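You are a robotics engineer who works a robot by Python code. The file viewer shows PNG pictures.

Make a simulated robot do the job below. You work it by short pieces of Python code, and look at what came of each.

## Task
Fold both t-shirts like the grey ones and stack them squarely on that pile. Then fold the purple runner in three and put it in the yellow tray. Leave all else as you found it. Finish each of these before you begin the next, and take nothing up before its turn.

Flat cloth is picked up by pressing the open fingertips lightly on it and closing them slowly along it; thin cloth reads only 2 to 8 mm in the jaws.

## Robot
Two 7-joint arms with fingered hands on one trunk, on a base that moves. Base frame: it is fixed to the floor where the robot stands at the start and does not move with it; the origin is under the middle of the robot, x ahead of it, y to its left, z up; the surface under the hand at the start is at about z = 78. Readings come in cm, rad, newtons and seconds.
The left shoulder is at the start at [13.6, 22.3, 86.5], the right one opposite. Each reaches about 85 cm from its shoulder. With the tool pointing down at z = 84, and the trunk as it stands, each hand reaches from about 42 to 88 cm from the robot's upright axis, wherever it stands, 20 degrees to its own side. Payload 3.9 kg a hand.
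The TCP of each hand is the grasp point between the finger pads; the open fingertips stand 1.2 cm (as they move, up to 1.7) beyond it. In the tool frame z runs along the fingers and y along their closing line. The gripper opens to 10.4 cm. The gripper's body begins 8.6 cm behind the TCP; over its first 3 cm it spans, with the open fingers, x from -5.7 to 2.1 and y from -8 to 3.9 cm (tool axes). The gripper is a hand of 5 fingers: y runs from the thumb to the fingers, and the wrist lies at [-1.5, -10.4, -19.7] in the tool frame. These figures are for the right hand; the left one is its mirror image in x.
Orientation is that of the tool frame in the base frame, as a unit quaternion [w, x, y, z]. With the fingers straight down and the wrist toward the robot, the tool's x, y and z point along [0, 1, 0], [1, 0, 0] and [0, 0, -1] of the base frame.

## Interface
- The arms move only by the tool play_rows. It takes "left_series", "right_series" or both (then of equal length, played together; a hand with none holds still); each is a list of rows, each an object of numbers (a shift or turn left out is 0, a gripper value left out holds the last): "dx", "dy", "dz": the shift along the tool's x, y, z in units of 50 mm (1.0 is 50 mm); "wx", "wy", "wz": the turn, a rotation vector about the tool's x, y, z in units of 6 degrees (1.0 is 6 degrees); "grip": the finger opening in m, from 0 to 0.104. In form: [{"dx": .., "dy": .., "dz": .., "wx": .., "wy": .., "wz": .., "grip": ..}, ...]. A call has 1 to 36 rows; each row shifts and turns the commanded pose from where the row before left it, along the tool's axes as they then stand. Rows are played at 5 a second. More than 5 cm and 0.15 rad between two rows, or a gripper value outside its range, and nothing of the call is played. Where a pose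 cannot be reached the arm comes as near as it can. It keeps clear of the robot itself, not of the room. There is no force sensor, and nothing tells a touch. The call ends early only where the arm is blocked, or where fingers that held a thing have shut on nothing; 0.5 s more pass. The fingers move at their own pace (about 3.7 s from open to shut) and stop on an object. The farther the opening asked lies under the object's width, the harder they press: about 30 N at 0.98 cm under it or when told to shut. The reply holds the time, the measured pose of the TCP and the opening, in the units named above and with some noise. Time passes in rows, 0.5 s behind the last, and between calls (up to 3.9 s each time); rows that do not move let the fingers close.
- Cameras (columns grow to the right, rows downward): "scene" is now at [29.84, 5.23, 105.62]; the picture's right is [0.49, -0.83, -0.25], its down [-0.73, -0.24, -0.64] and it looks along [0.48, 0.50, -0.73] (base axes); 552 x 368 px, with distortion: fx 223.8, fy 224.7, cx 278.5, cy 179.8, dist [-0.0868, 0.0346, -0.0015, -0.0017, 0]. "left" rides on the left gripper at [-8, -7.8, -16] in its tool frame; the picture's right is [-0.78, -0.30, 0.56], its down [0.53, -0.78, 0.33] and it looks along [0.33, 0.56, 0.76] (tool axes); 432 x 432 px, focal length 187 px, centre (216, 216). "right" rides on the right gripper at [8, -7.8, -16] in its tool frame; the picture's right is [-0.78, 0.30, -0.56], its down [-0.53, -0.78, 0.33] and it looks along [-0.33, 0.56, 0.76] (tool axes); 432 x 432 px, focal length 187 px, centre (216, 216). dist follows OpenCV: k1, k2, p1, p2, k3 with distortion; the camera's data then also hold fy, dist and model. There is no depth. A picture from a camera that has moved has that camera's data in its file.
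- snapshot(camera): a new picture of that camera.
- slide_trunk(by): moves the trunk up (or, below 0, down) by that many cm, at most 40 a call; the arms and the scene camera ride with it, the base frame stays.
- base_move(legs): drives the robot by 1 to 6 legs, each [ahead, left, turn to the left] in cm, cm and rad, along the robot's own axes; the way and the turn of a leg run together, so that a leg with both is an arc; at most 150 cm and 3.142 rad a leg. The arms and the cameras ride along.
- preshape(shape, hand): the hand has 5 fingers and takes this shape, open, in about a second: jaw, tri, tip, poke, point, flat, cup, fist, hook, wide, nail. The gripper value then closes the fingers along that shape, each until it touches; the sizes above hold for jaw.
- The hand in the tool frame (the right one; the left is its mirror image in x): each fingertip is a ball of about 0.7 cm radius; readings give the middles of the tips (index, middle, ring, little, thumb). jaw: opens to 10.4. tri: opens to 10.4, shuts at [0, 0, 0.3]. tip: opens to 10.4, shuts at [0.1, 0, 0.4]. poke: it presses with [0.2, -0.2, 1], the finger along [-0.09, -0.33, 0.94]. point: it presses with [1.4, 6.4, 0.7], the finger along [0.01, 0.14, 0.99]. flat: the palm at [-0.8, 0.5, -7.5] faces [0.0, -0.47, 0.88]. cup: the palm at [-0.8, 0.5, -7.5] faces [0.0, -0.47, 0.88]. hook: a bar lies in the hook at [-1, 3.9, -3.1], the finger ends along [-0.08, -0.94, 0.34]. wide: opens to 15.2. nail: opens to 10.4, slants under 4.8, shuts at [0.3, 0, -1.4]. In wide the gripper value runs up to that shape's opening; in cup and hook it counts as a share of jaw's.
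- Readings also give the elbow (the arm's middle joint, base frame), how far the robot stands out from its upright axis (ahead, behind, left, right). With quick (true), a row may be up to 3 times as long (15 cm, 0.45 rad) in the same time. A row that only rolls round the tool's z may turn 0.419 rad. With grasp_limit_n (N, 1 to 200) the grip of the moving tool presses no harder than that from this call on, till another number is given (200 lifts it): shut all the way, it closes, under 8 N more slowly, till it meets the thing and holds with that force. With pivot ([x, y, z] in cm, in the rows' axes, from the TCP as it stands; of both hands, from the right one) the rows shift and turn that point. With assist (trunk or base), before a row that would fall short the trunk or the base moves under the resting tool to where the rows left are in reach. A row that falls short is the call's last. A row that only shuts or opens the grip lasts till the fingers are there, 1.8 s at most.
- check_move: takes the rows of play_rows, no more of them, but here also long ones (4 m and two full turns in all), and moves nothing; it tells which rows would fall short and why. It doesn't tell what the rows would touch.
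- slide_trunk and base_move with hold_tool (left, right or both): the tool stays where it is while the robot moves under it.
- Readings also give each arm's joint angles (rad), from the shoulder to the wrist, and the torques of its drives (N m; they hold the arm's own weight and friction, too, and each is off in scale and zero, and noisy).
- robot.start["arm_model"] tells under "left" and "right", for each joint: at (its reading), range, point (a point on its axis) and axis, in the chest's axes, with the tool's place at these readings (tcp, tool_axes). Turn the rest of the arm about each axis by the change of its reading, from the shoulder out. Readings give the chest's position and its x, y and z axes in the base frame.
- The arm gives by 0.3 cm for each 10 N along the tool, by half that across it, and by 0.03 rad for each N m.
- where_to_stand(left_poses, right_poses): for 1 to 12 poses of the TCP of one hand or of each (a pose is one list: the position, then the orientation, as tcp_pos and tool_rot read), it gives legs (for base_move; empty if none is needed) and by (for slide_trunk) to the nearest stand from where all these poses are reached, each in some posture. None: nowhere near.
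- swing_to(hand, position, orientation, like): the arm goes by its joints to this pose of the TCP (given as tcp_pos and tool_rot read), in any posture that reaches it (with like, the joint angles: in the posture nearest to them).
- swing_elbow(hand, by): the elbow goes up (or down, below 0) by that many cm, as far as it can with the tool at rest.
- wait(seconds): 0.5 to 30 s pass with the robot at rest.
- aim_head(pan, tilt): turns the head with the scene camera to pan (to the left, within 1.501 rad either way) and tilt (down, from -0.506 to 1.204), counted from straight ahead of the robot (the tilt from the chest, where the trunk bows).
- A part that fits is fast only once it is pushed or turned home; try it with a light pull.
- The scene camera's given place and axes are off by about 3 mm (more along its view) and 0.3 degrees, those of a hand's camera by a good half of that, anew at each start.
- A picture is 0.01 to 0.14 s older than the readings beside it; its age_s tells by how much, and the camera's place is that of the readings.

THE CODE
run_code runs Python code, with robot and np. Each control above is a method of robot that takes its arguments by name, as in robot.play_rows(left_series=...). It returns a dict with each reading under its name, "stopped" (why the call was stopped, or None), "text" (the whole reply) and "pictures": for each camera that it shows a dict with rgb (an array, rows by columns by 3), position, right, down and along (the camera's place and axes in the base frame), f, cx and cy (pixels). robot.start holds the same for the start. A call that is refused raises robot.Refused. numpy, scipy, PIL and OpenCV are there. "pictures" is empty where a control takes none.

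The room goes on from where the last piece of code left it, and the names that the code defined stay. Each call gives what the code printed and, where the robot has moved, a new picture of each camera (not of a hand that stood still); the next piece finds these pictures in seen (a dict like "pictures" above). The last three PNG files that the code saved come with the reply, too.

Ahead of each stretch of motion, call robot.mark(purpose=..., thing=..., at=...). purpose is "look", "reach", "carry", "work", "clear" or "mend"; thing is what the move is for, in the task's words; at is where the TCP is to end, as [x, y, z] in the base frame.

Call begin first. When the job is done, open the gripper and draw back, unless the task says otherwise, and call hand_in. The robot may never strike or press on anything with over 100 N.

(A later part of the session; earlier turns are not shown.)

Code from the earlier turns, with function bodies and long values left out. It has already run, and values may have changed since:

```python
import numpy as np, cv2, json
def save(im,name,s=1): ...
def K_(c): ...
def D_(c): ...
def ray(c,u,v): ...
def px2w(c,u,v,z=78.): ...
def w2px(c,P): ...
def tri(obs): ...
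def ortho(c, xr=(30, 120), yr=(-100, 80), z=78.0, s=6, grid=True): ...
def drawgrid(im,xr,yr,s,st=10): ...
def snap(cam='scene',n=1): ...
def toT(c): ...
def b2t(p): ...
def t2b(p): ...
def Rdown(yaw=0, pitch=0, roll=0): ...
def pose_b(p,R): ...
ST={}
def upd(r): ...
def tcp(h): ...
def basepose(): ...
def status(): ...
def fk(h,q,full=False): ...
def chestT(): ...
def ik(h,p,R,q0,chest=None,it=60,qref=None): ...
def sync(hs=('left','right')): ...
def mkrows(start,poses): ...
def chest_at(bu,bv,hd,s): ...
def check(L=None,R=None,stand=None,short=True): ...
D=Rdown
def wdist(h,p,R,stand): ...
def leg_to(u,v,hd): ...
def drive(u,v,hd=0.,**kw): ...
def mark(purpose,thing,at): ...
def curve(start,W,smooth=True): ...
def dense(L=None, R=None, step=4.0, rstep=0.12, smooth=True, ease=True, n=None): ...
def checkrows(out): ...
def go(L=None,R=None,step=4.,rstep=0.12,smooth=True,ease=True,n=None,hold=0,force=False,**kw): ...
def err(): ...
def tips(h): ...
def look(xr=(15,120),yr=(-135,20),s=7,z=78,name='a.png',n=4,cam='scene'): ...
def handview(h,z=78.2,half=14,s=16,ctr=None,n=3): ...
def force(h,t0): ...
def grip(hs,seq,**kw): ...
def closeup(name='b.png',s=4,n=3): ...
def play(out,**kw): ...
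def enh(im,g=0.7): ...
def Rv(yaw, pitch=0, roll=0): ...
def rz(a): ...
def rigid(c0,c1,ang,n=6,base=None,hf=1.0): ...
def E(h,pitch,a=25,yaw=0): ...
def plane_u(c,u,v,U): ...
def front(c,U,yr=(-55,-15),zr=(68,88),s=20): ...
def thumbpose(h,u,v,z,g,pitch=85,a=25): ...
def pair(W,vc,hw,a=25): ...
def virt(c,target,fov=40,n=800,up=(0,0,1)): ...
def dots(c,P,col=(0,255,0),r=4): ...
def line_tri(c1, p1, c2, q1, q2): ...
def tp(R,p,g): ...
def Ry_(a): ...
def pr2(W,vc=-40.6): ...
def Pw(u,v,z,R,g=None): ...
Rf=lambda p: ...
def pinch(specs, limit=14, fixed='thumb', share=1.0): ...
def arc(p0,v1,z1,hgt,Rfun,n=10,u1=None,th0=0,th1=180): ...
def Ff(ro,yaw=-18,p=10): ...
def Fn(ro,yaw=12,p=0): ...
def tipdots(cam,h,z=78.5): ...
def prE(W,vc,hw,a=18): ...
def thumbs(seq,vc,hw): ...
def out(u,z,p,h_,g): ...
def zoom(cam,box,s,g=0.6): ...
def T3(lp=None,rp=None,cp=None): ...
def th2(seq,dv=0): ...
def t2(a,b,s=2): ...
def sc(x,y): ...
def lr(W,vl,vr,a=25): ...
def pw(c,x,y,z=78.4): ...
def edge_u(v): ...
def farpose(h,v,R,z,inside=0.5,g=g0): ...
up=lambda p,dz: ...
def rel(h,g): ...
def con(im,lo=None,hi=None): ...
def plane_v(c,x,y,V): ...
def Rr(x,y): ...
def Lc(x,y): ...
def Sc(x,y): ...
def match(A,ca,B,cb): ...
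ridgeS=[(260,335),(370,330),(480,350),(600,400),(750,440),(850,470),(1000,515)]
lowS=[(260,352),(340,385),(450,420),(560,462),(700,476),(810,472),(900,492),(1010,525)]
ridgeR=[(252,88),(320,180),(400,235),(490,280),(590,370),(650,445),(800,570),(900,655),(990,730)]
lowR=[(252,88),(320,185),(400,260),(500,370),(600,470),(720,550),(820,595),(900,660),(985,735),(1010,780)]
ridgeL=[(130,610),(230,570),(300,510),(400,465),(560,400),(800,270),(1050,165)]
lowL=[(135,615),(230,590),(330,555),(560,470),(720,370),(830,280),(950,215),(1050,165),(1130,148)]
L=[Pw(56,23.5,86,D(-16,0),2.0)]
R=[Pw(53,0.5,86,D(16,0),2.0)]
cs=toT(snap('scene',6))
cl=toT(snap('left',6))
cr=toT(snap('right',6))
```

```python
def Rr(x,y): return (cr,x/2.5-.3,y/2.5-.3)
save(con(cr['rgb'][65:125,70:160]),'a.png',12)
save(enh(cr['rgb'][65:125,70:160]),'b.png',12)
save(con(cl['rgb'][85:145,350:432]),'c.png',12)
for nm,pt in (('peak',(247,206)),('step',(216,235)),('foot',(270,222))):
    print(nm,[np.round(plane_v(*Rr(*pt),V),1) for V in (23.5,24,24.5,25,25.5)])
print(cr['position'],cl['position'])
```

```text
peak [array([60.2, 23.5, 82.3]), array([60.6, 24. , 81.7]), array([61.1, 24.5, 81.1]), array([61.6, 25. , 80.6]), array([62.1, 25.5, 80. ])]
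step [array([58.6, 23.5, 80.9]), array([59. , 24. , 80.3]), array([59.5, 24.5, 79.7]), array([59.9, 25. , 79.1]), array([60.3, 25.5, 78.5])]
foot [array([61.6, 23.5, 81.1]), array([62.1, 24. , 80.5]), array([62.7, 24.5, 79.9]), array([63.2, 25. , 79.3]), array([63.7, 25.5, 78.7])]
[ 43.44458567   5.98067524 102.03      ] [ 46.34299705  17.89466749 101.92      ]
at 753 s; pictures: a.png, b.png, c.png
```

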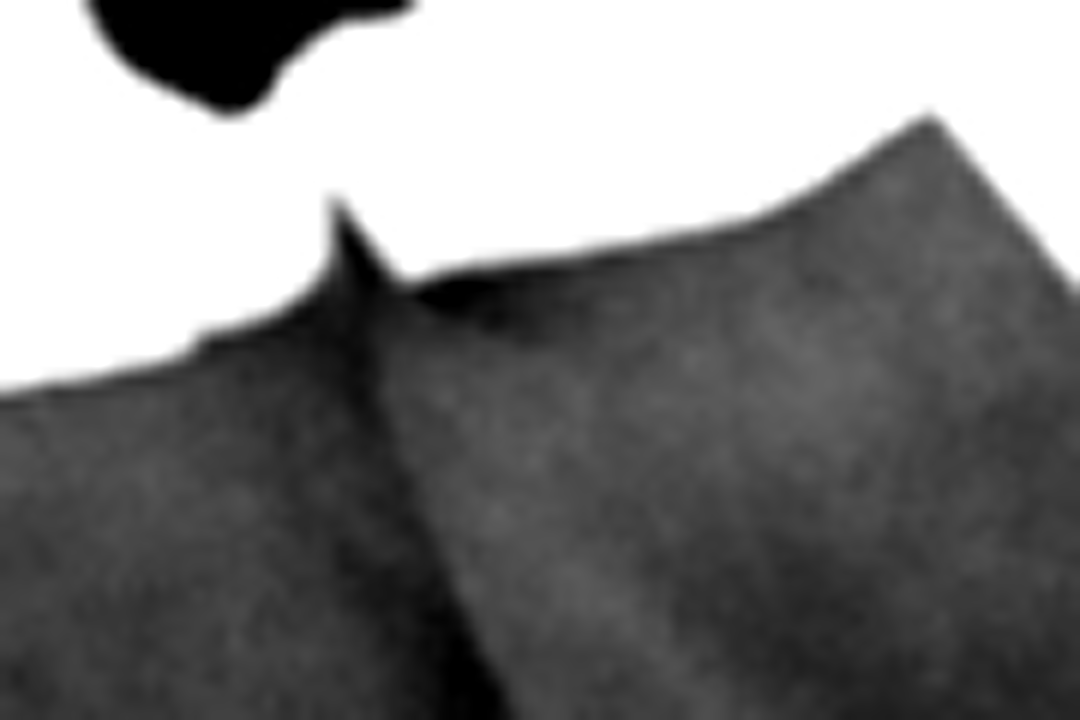

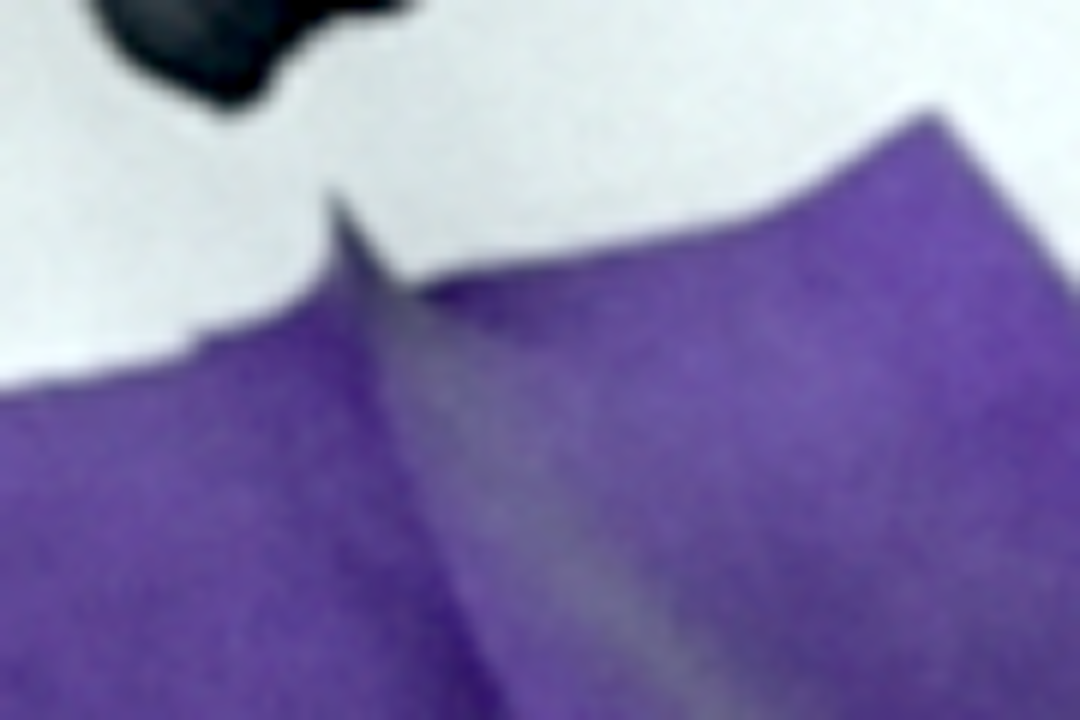

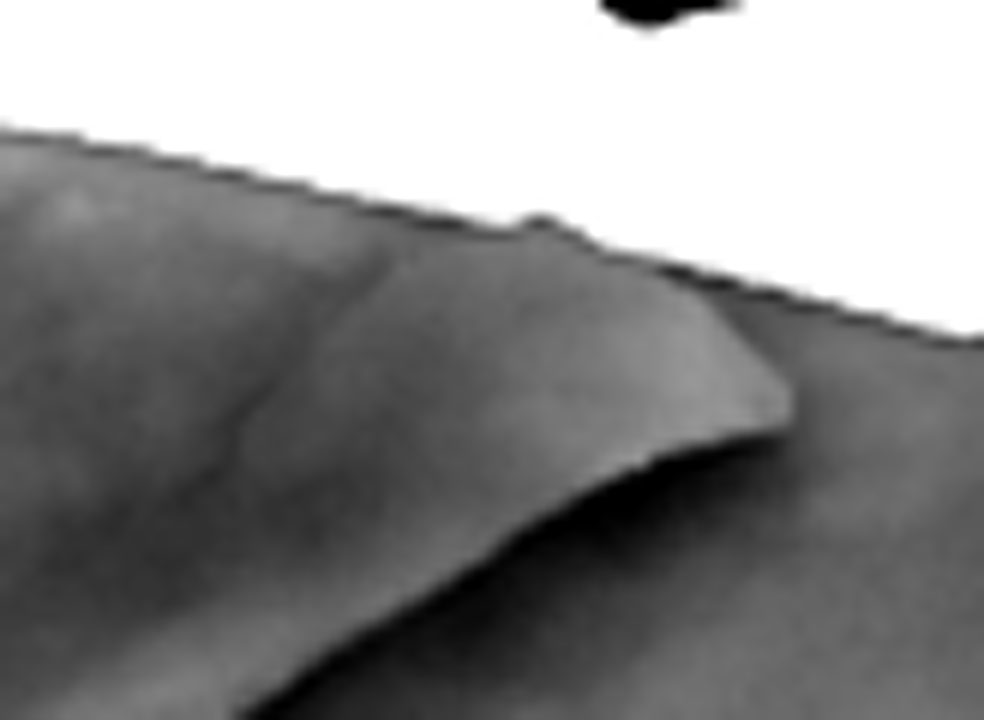

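```python
def thp(R,tp,g): return (np.array(tp,float)+(g/2+0.8)*R[:,1]-0.27*R[:,2],R,g)
RL=D(-20,35)
L=[thp(D(-18,18),(56,24.8,82.6),2.6),thp(RL,(57.8,25.2,80.3),3.0)]
mark('mend','purple runner',L[-1][0])
print(check(L,None))
go(L,None,step=1.5)
status(); print(tips('left').round(2))
cr0=cr; cl0=cl
cl=toT(snap('left',6)); cr=toT(snap('right',4))
save(enh(cl['rgb'][170:330,170:370]),'b.png',6); save(con(cl['rgb'][170:330,170:370]),'a.png',6); save(enh(cr['rgb'][45:135,50:170]),'c.png',8)
```

```text
every row is in reach
t 755.4 stopped None base [3.0740e+00 1.1097e+01 5.0000e-03] chest [  3.3  11.  110. ] bow 6.4 trunk [-21.6, 17.5] out [61.0, 41.0, 46.0, 42.0] head [-0.002, 0.798]
left [59.45 24.63 81.82] z [ 0.54 -0.2  -0.82] y [ 0.77 -0.28  0.57] grip 2.87 elbow [18. 49. 83.] q [ 0.43  0.55 -0.5   1.96  0.23 -0.74  0.44]
right [53.05  0.58 85.98] z [-0.  0. -1.] y [0.96 0.28 0.  ] grip 1.89 elbow [ 29. -24.  88.] q [ 0.84  0.43 -0.64  2.02  0.55 -1.7   0.56]
[[61.16 23.35 82.73]
 [61.69 24.96 82.74]
 [62.23 26.57 83.12]
 [62.18 28.26 84.18]
 [57.91 25.16 80.31]]
at 755 s; pictures: scene, left, b.png, a.png, c.png
```

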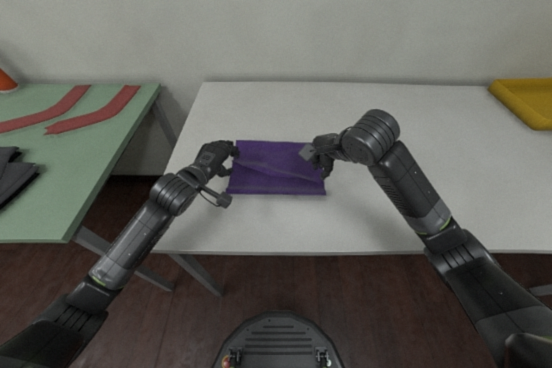

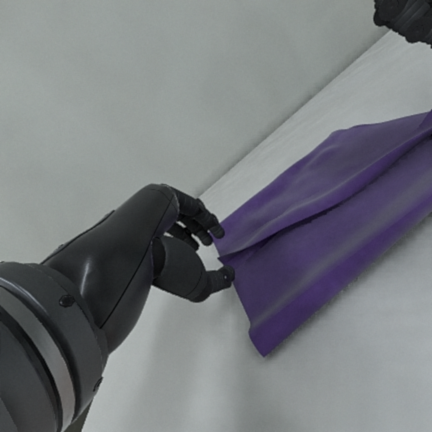

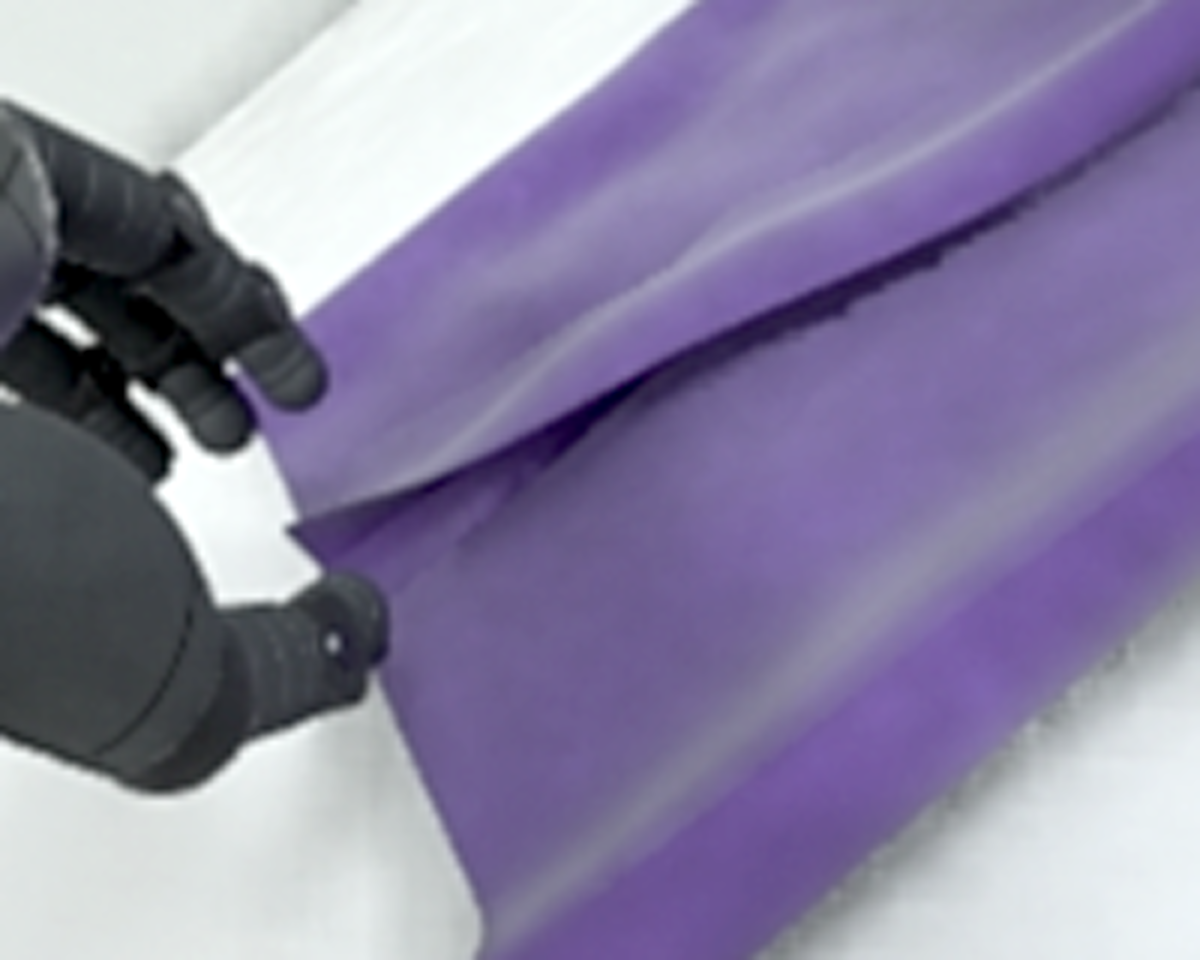

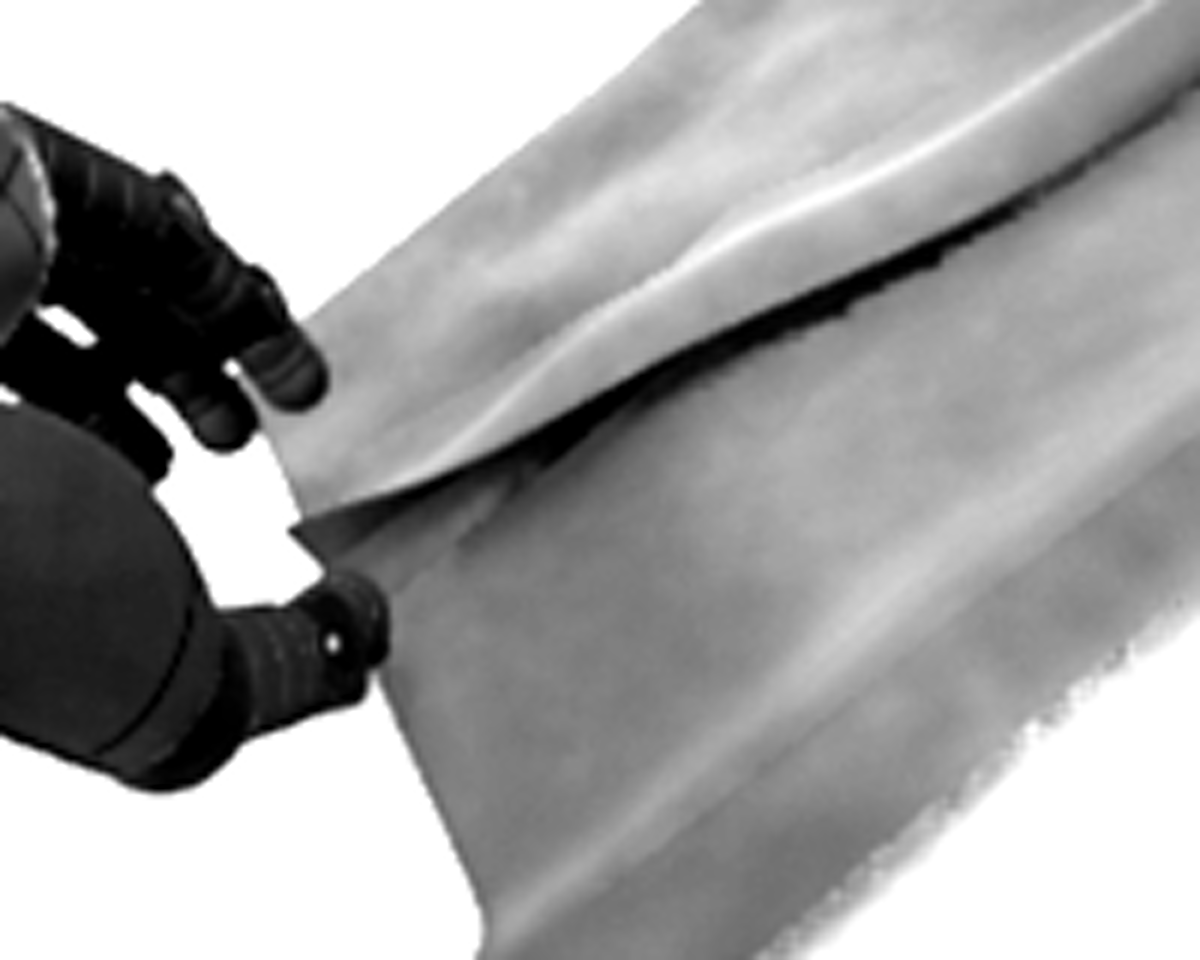

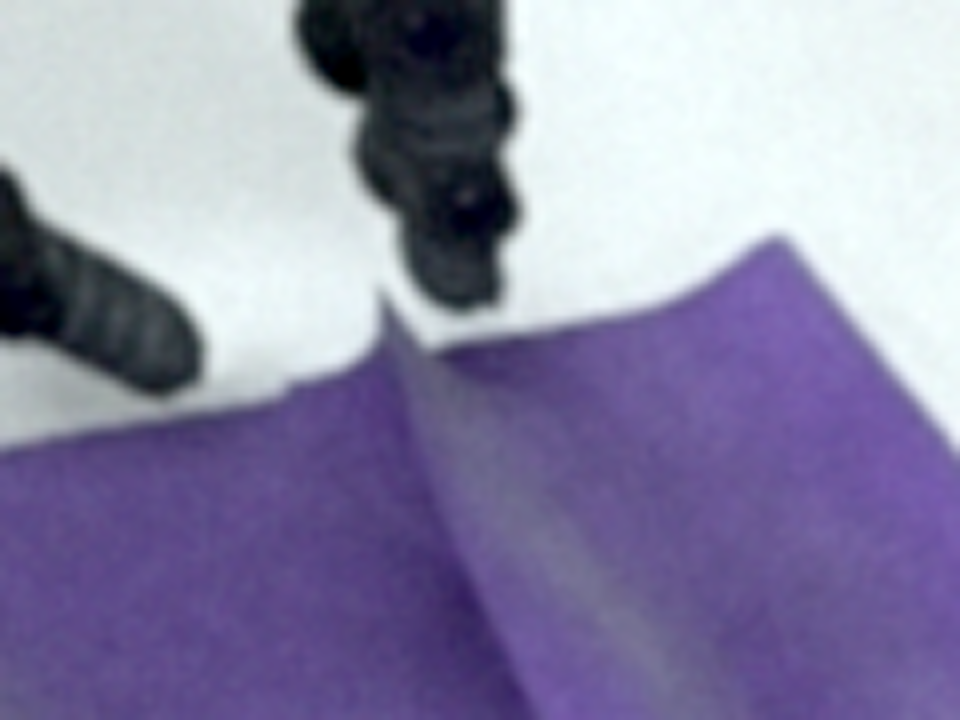

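```python
def Lc(x,y): return (cl,170+x/6-.42,170+y/6-.42)
def Rr(x,y): return (cr,50+x/8-.44,45+y/8-.44)
print(tri([Lc(288,528),Rr(380,286)]))
print(match([(340,512),(420,487),(480,458),(540,427),(640,372)],Lc,[(380,286),(395,345),(420,430),(445,510),(475,585),(540,720)],Rr))
print('step',tri([Lc(385,590),Rr(285,385)]))
print('thumb',np.round(w2px(cl,tips('left')[4]),1), (np.ravel(w2px(cl,tips('left')[4]))-170)*6, (np.ravel(w2px(cr,tips('left')[4]))-[50,45])*8)
```

```text
(array([62.0398724 , 25.64593353, 80.08809508]), [array([-0.3, -0.1]), array([0. , 0.4])])
[[61.5 24.6 79.9  0.4]
 [60.8 23.1 79.6  0. ]
 [60.2 21.9 79.6  0.2]
 [59.7 20.7 79.5  0.5]
 [59.  18.8 79.5  0. ]]
step (array([59.68047574, 24.83191174, 79.25599584]), [array([-1.6, -0.5]), array([0. , 1.6])])
thumb [[228.1 271.8]] [348.70614598 610.50230723] [155.64707953 340.02771683]
at 755 s; pictures: none, as the robot has not moved
```

```python
L=[thp(RL,t,g) for t,g in (((58.7,25.2,79.95),3),((59.5,25.15,79.65),3),((60.3,25.0,79.5),3),((61.0,24.8,79.45),3),((61.6,24.6,79.55),2.7),((62.1,24.35,79.75),2.4),((62.4,24.1,79.95),2.4))]
go(L,None,n=len(L),ease=False,smooth=False)
print(tips('left').round(2),ST['left_grip_width'])
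cl=toT(snap('left',4)); cr=toT(snap('right',4))
save(enh(cl['rgb'][170:330,170:370]),'b.png',6); save(enh(cr['rgb'][45:135,50:170]),'c.png',8)
```

```text
[[65.32 22.41 82.  ]
 [65.9  23.97 82.04]
 [66.39 25.65 82.39]
 [66.33 27.11 83.45]
 [62.49 24.1  79.75]] 2.42
at 758 s; pictures: scene, left, b.png, c.png
```

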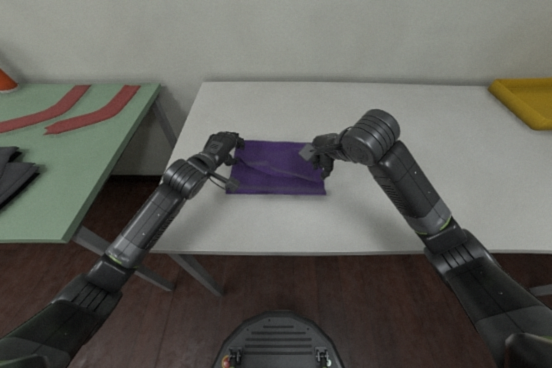

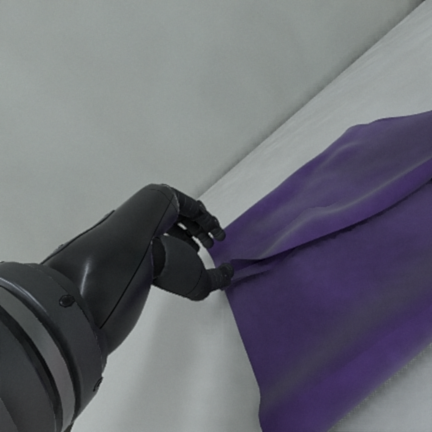

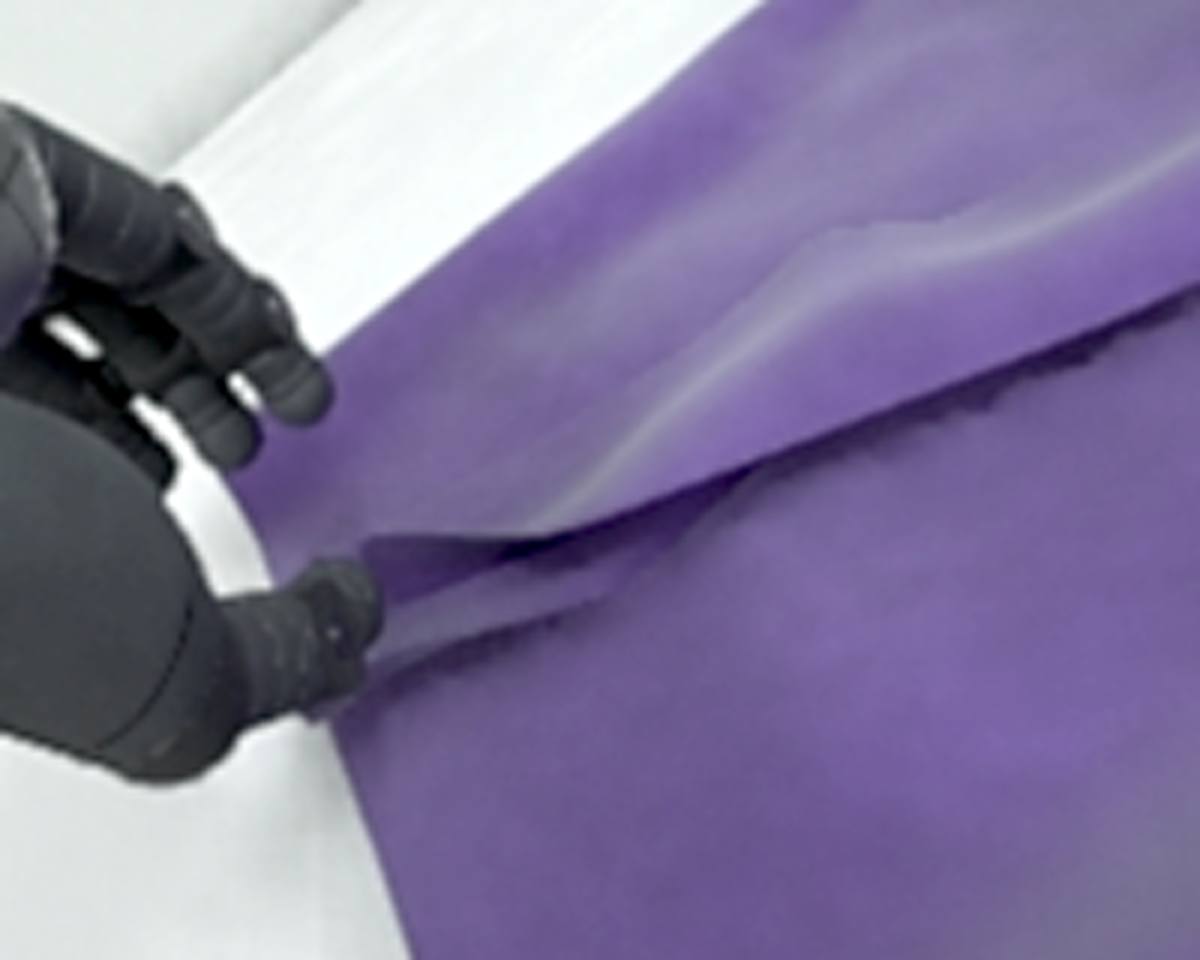

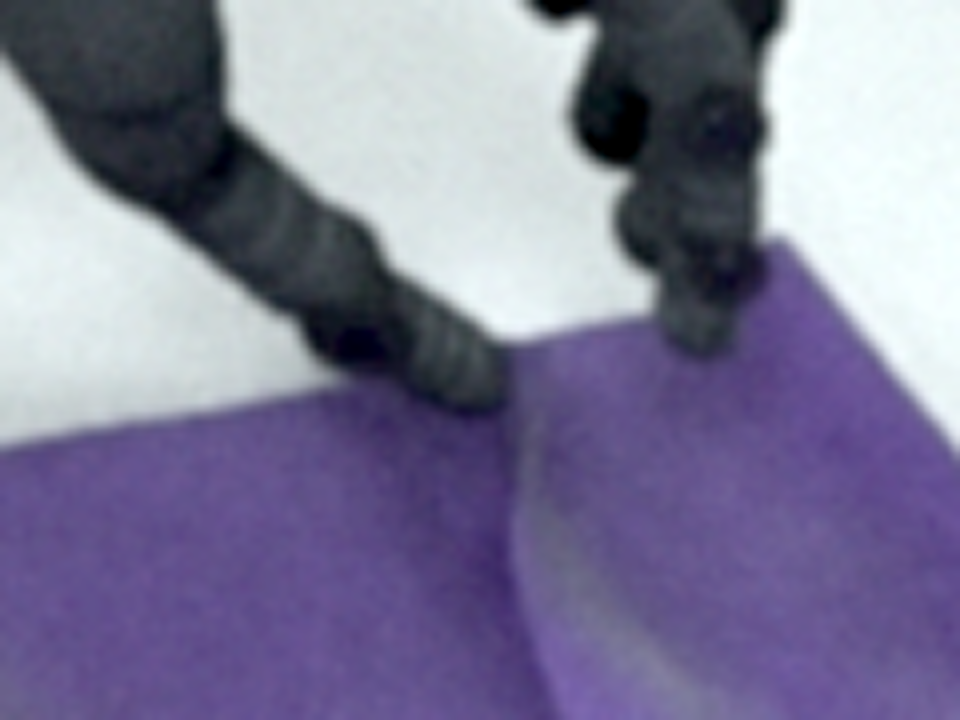

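```python
print(match([(370,540),(420,535),(470,538),(530,538),(620,510)],Lc,[(505,345),(505,410),(510,470),(512,520),(530,620),(560,720)],Rr))
print('lower apex',[np.round(px2w(*Lc(x,y),79.1),1) for x,y in ((375,668),(480,628),(600,595))])
print('valley',[np.round(px2w(*Lc(x,y),79.0),1) for x,y in ((390,605),(450,585),(520,558))])
save(con(cl['rgb'][235:300,200:290]),'a.png',12); save(con(cr['rgb'][75:125,90:150]),'c.png',16)
```

```text
[[62.1 23.1 80.6  0.2]
 [61.6 22.4 80.5  0.2]
 [61.2 21.8 80.1  0. ]
 [60.8 21.2 79.7  0. ]
 [60.  19.9 79.6  0.4]]
lower apex [array([61.7, 24.4, 79.1]), array([60.8, 22.6, 79.1]), array([59.6, 21. , 79.1])]
valley [array([62.9, 23.7, 79. ]), array([62.2, 22.6, 79. ]), array([61.5, 21.5, 79. ])]
at 758 s; pictures: a.png, c.png
```

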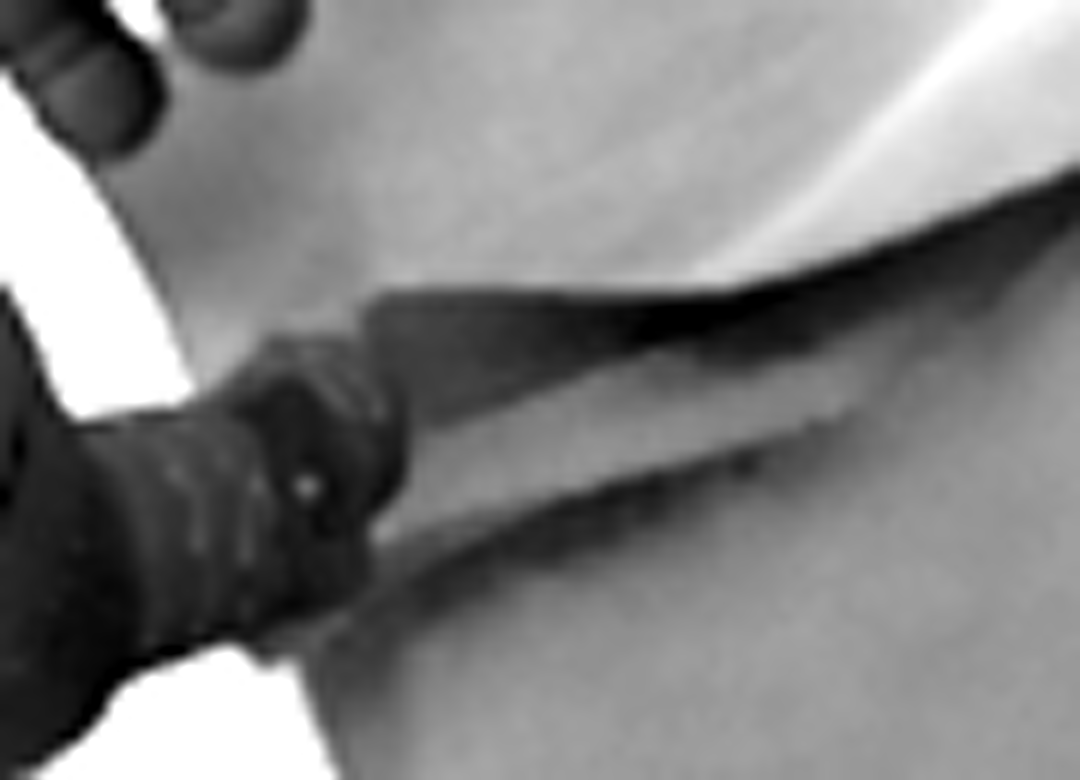

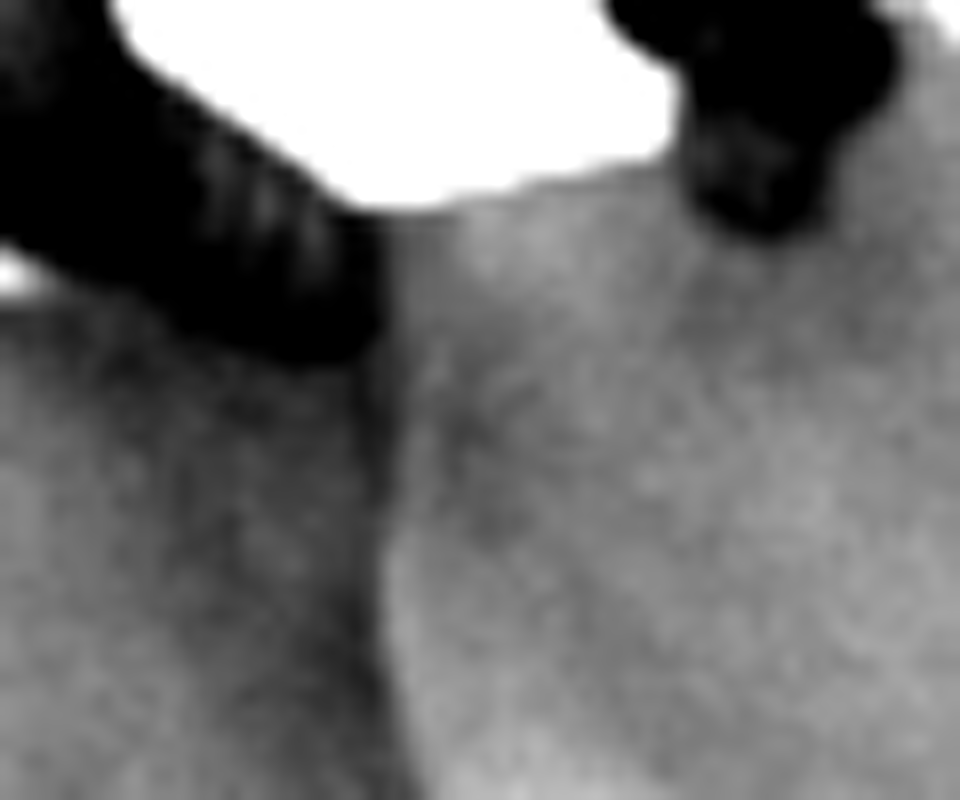

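```python
R12=D(-22,12)
L=[thp(D(-20,29),(62.0,23.9,79.8),2.4),thp(D(-21,23),(61.6,23.7,79.8),2.4),thp(D(-22,17),(61.35,23.5,79.8),2.3),thp(R12,(61.2,23.4,79.75),2.2),
   (np.array([62.55,22.8,80.25]),R12,1.7),(np.array([62.25,22.95,80.15]),R12,1.3)]
go(L,None,n=len(L),ease=False,smooth=False,grasp_limit_n=12)
try: grip(('left',),[0,0],grasp_limit_n=12)
except RuntimeError as e: print(e); sync()
print(tips('left').round(2),ST['left_grip_width'])
cl=toT(snap('left',4)); cr=toT(snap('right',4))
save(enh(cl['rgb'][170:330,170:370]),'b.png',6); save(enh(cr['rgb'][45:135,50:170]),'c.png',8)
```

```text
[[62.45 22.22 79.79]
 [63.04 23.88 79.94]
 [63.3  25.57 80.28]
 [63.69 26.98 81.4 ]
 [61.79 23.27 79.66]] 0.0
at 763 s; pictures: scene, left, b.png, c.png
```

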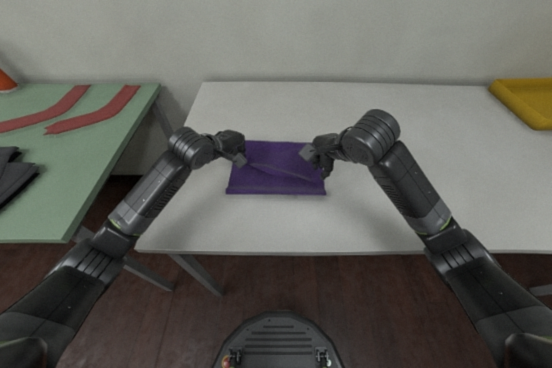

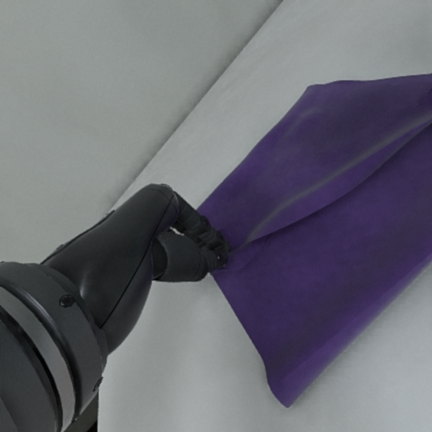

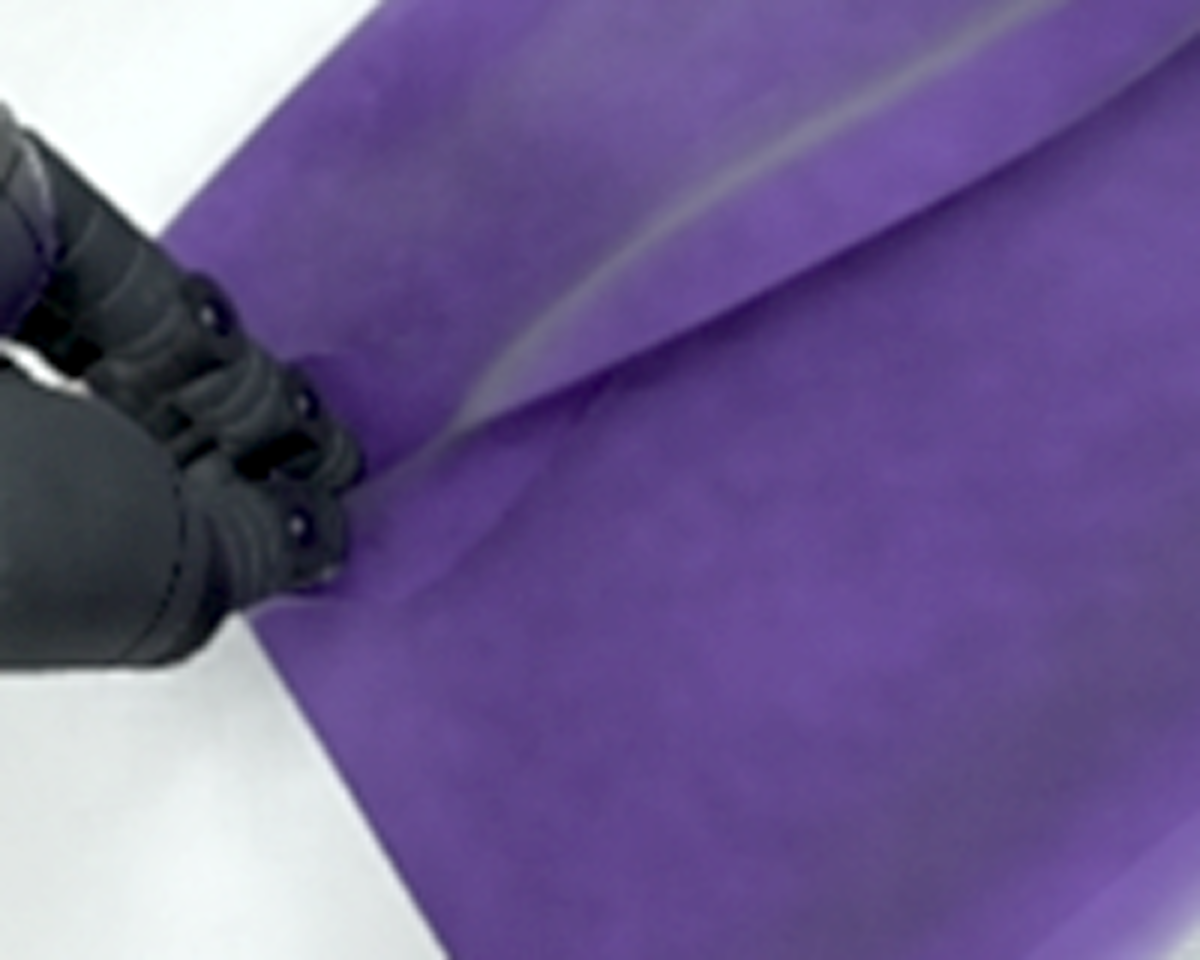

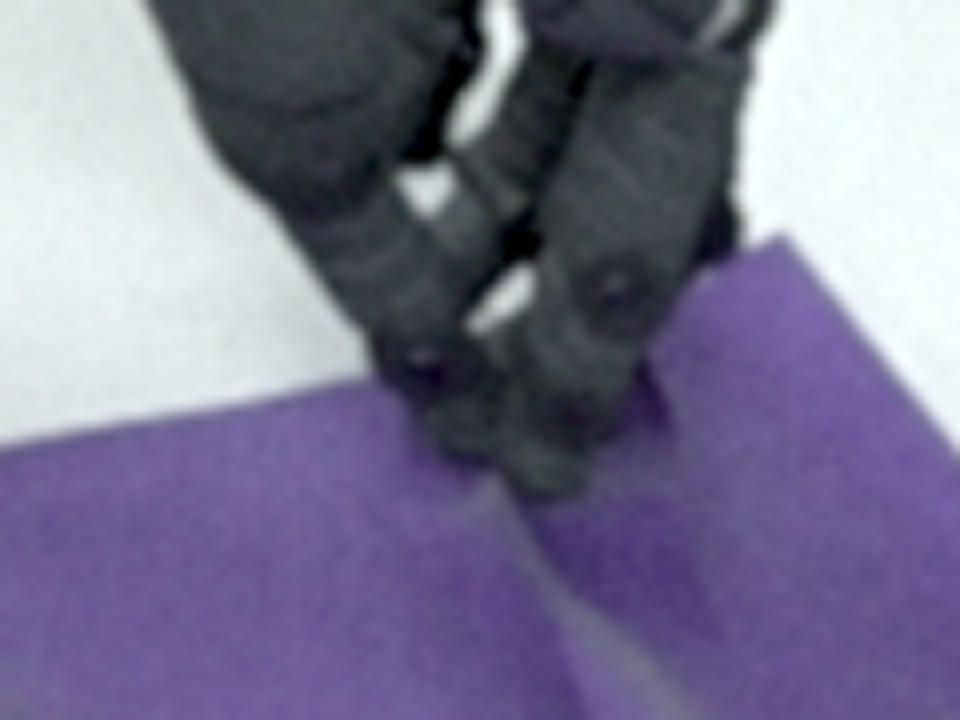

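```python
mark('mend','purple runner',(55,23,81))
L=[Pw(61.7,23.0,81.0,D(-21,13)),Pw(60,23.1,81.5,D(-19,16)),Pw(58,23.1,81.5,D(-17,20))]
try: go(L,None,step=0.9)
except RuntimeError as e: print(e); sync()
print(tips('left').round(2),ST['left_grip_width'])
cl=toT(snap('left',4)); cr=toT(snap('right',4))
save(enh(cl['rgb'][70:400,130:432]),'b.png',3); save(enh(cr['rgb'][25:305,0:260]),'c.png',4)
```

```text
[[58.32 22.38 81.29]
 [58.79 24.12 81.36]
 [58.86 25.84 81.65]
 [58.98 27.31 82.75]
 [57.8  23.45 80.99]] 0.0
at 765 s; pictures: scene, left, b.png, c.png
```

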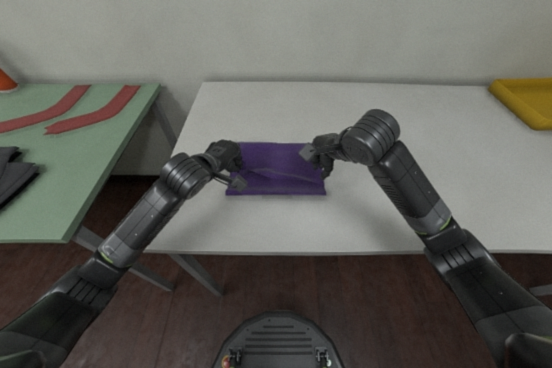

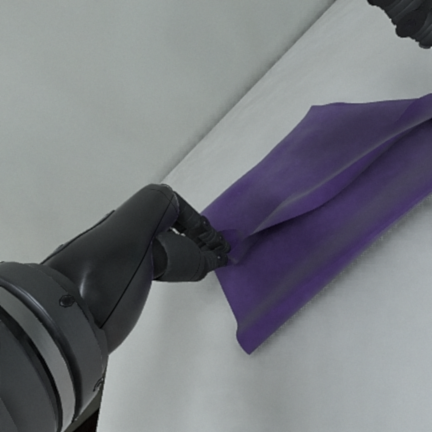

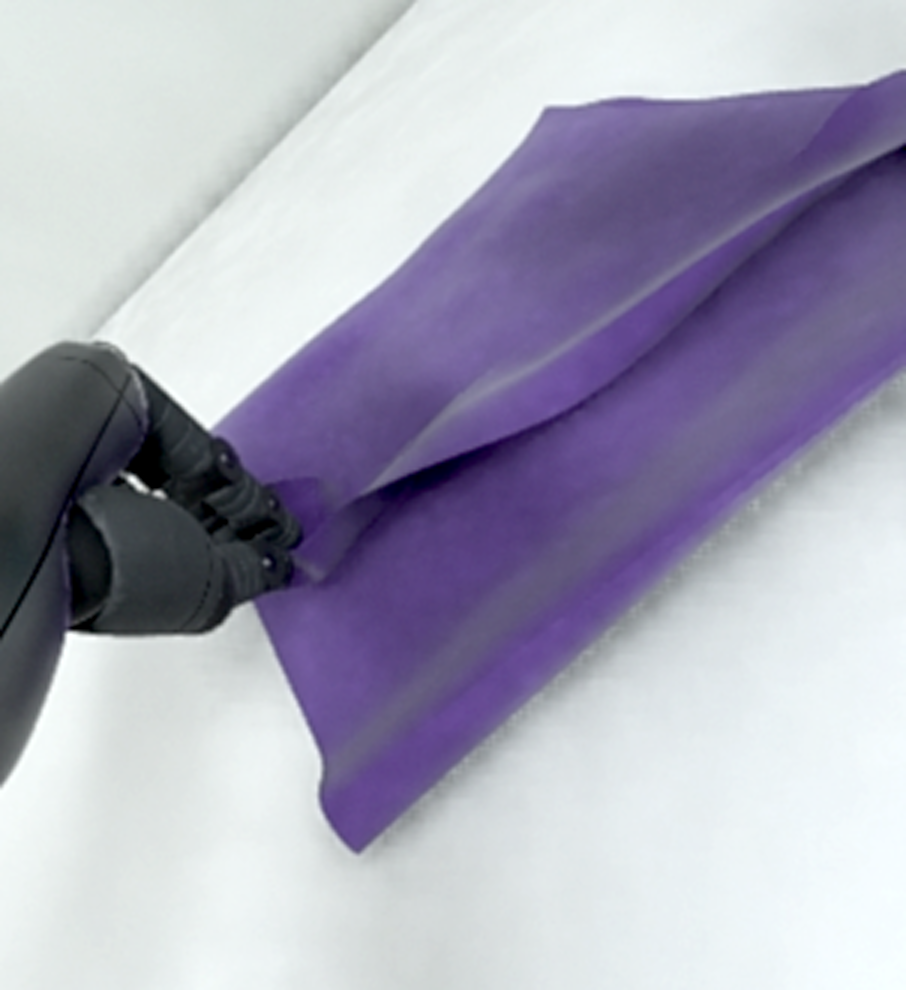

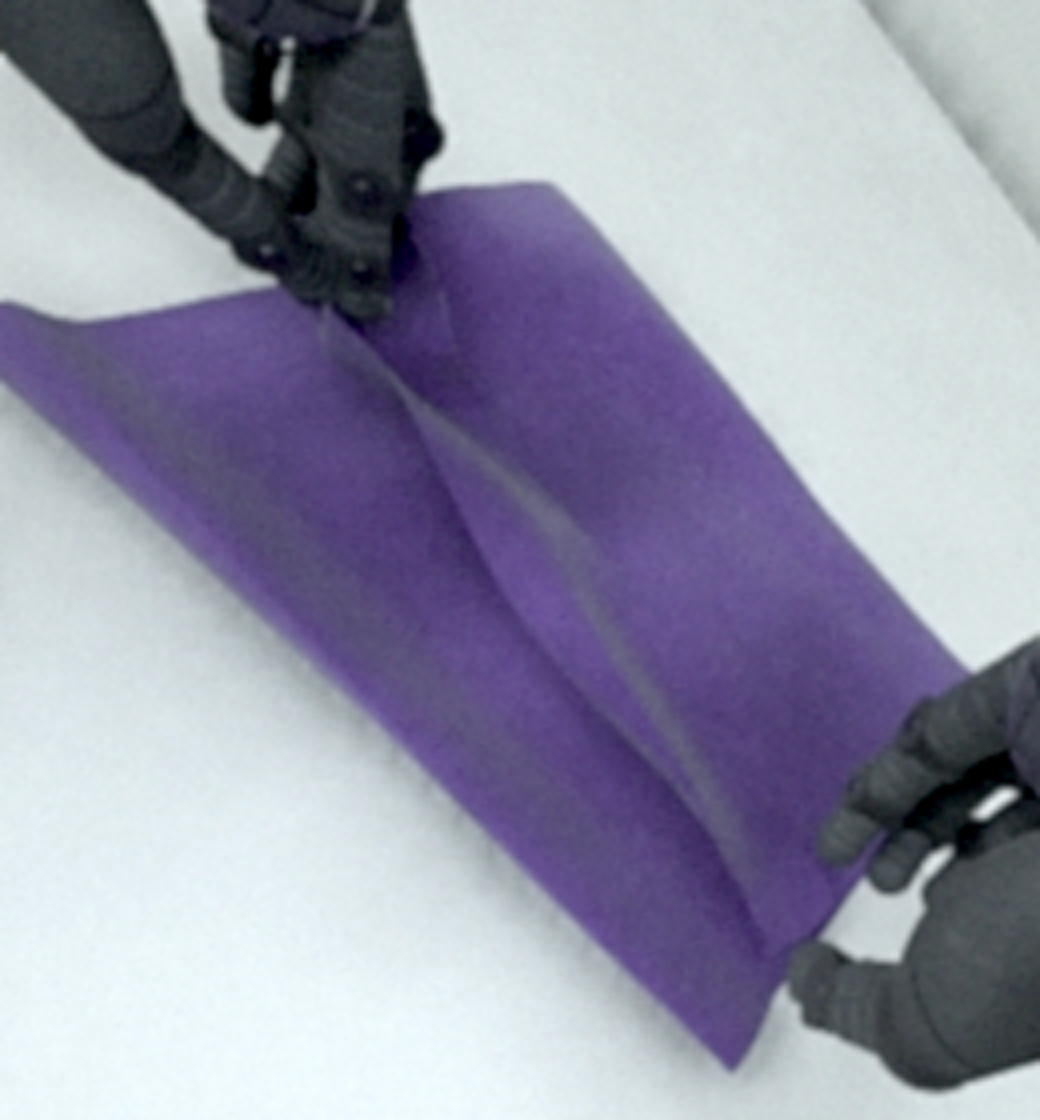

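```python
cs=toT(snap('scene',8)); cl=toT(snap('left',10)); cr=toT(snap('right',10))
def con2(im,sig=9,k=4.0):
    g=im.astype(np.float32); m=(g[...,2]-g[...,1]>10).astype(np.float32)
    l=np.log(g.sum(2)+5); b=cv2.GaussianBlur(l*m,(0,0),sig)/(cv2.GaussianBlur(m,(0,0),sig)+1e-4)
    o=np.clip(0.5+k*(l-b),0,1)*m+(1-m)*(g.sum(2)>300)
    return np.repeat((o*255).astype(np.uint8)[...,None],3,2)
save(con2(cl['rgb'][90:370,180:432],6,3),'b.png',4.5); save(con2(cr['rgb'][55:305,0:260],6,4),'c.png',4.5); save(con2(cs['rgb'][130:205,215:335],4,4),'a.png',10)
```

```text
at 765 s; pictures: b.png, c.png, a.png
```

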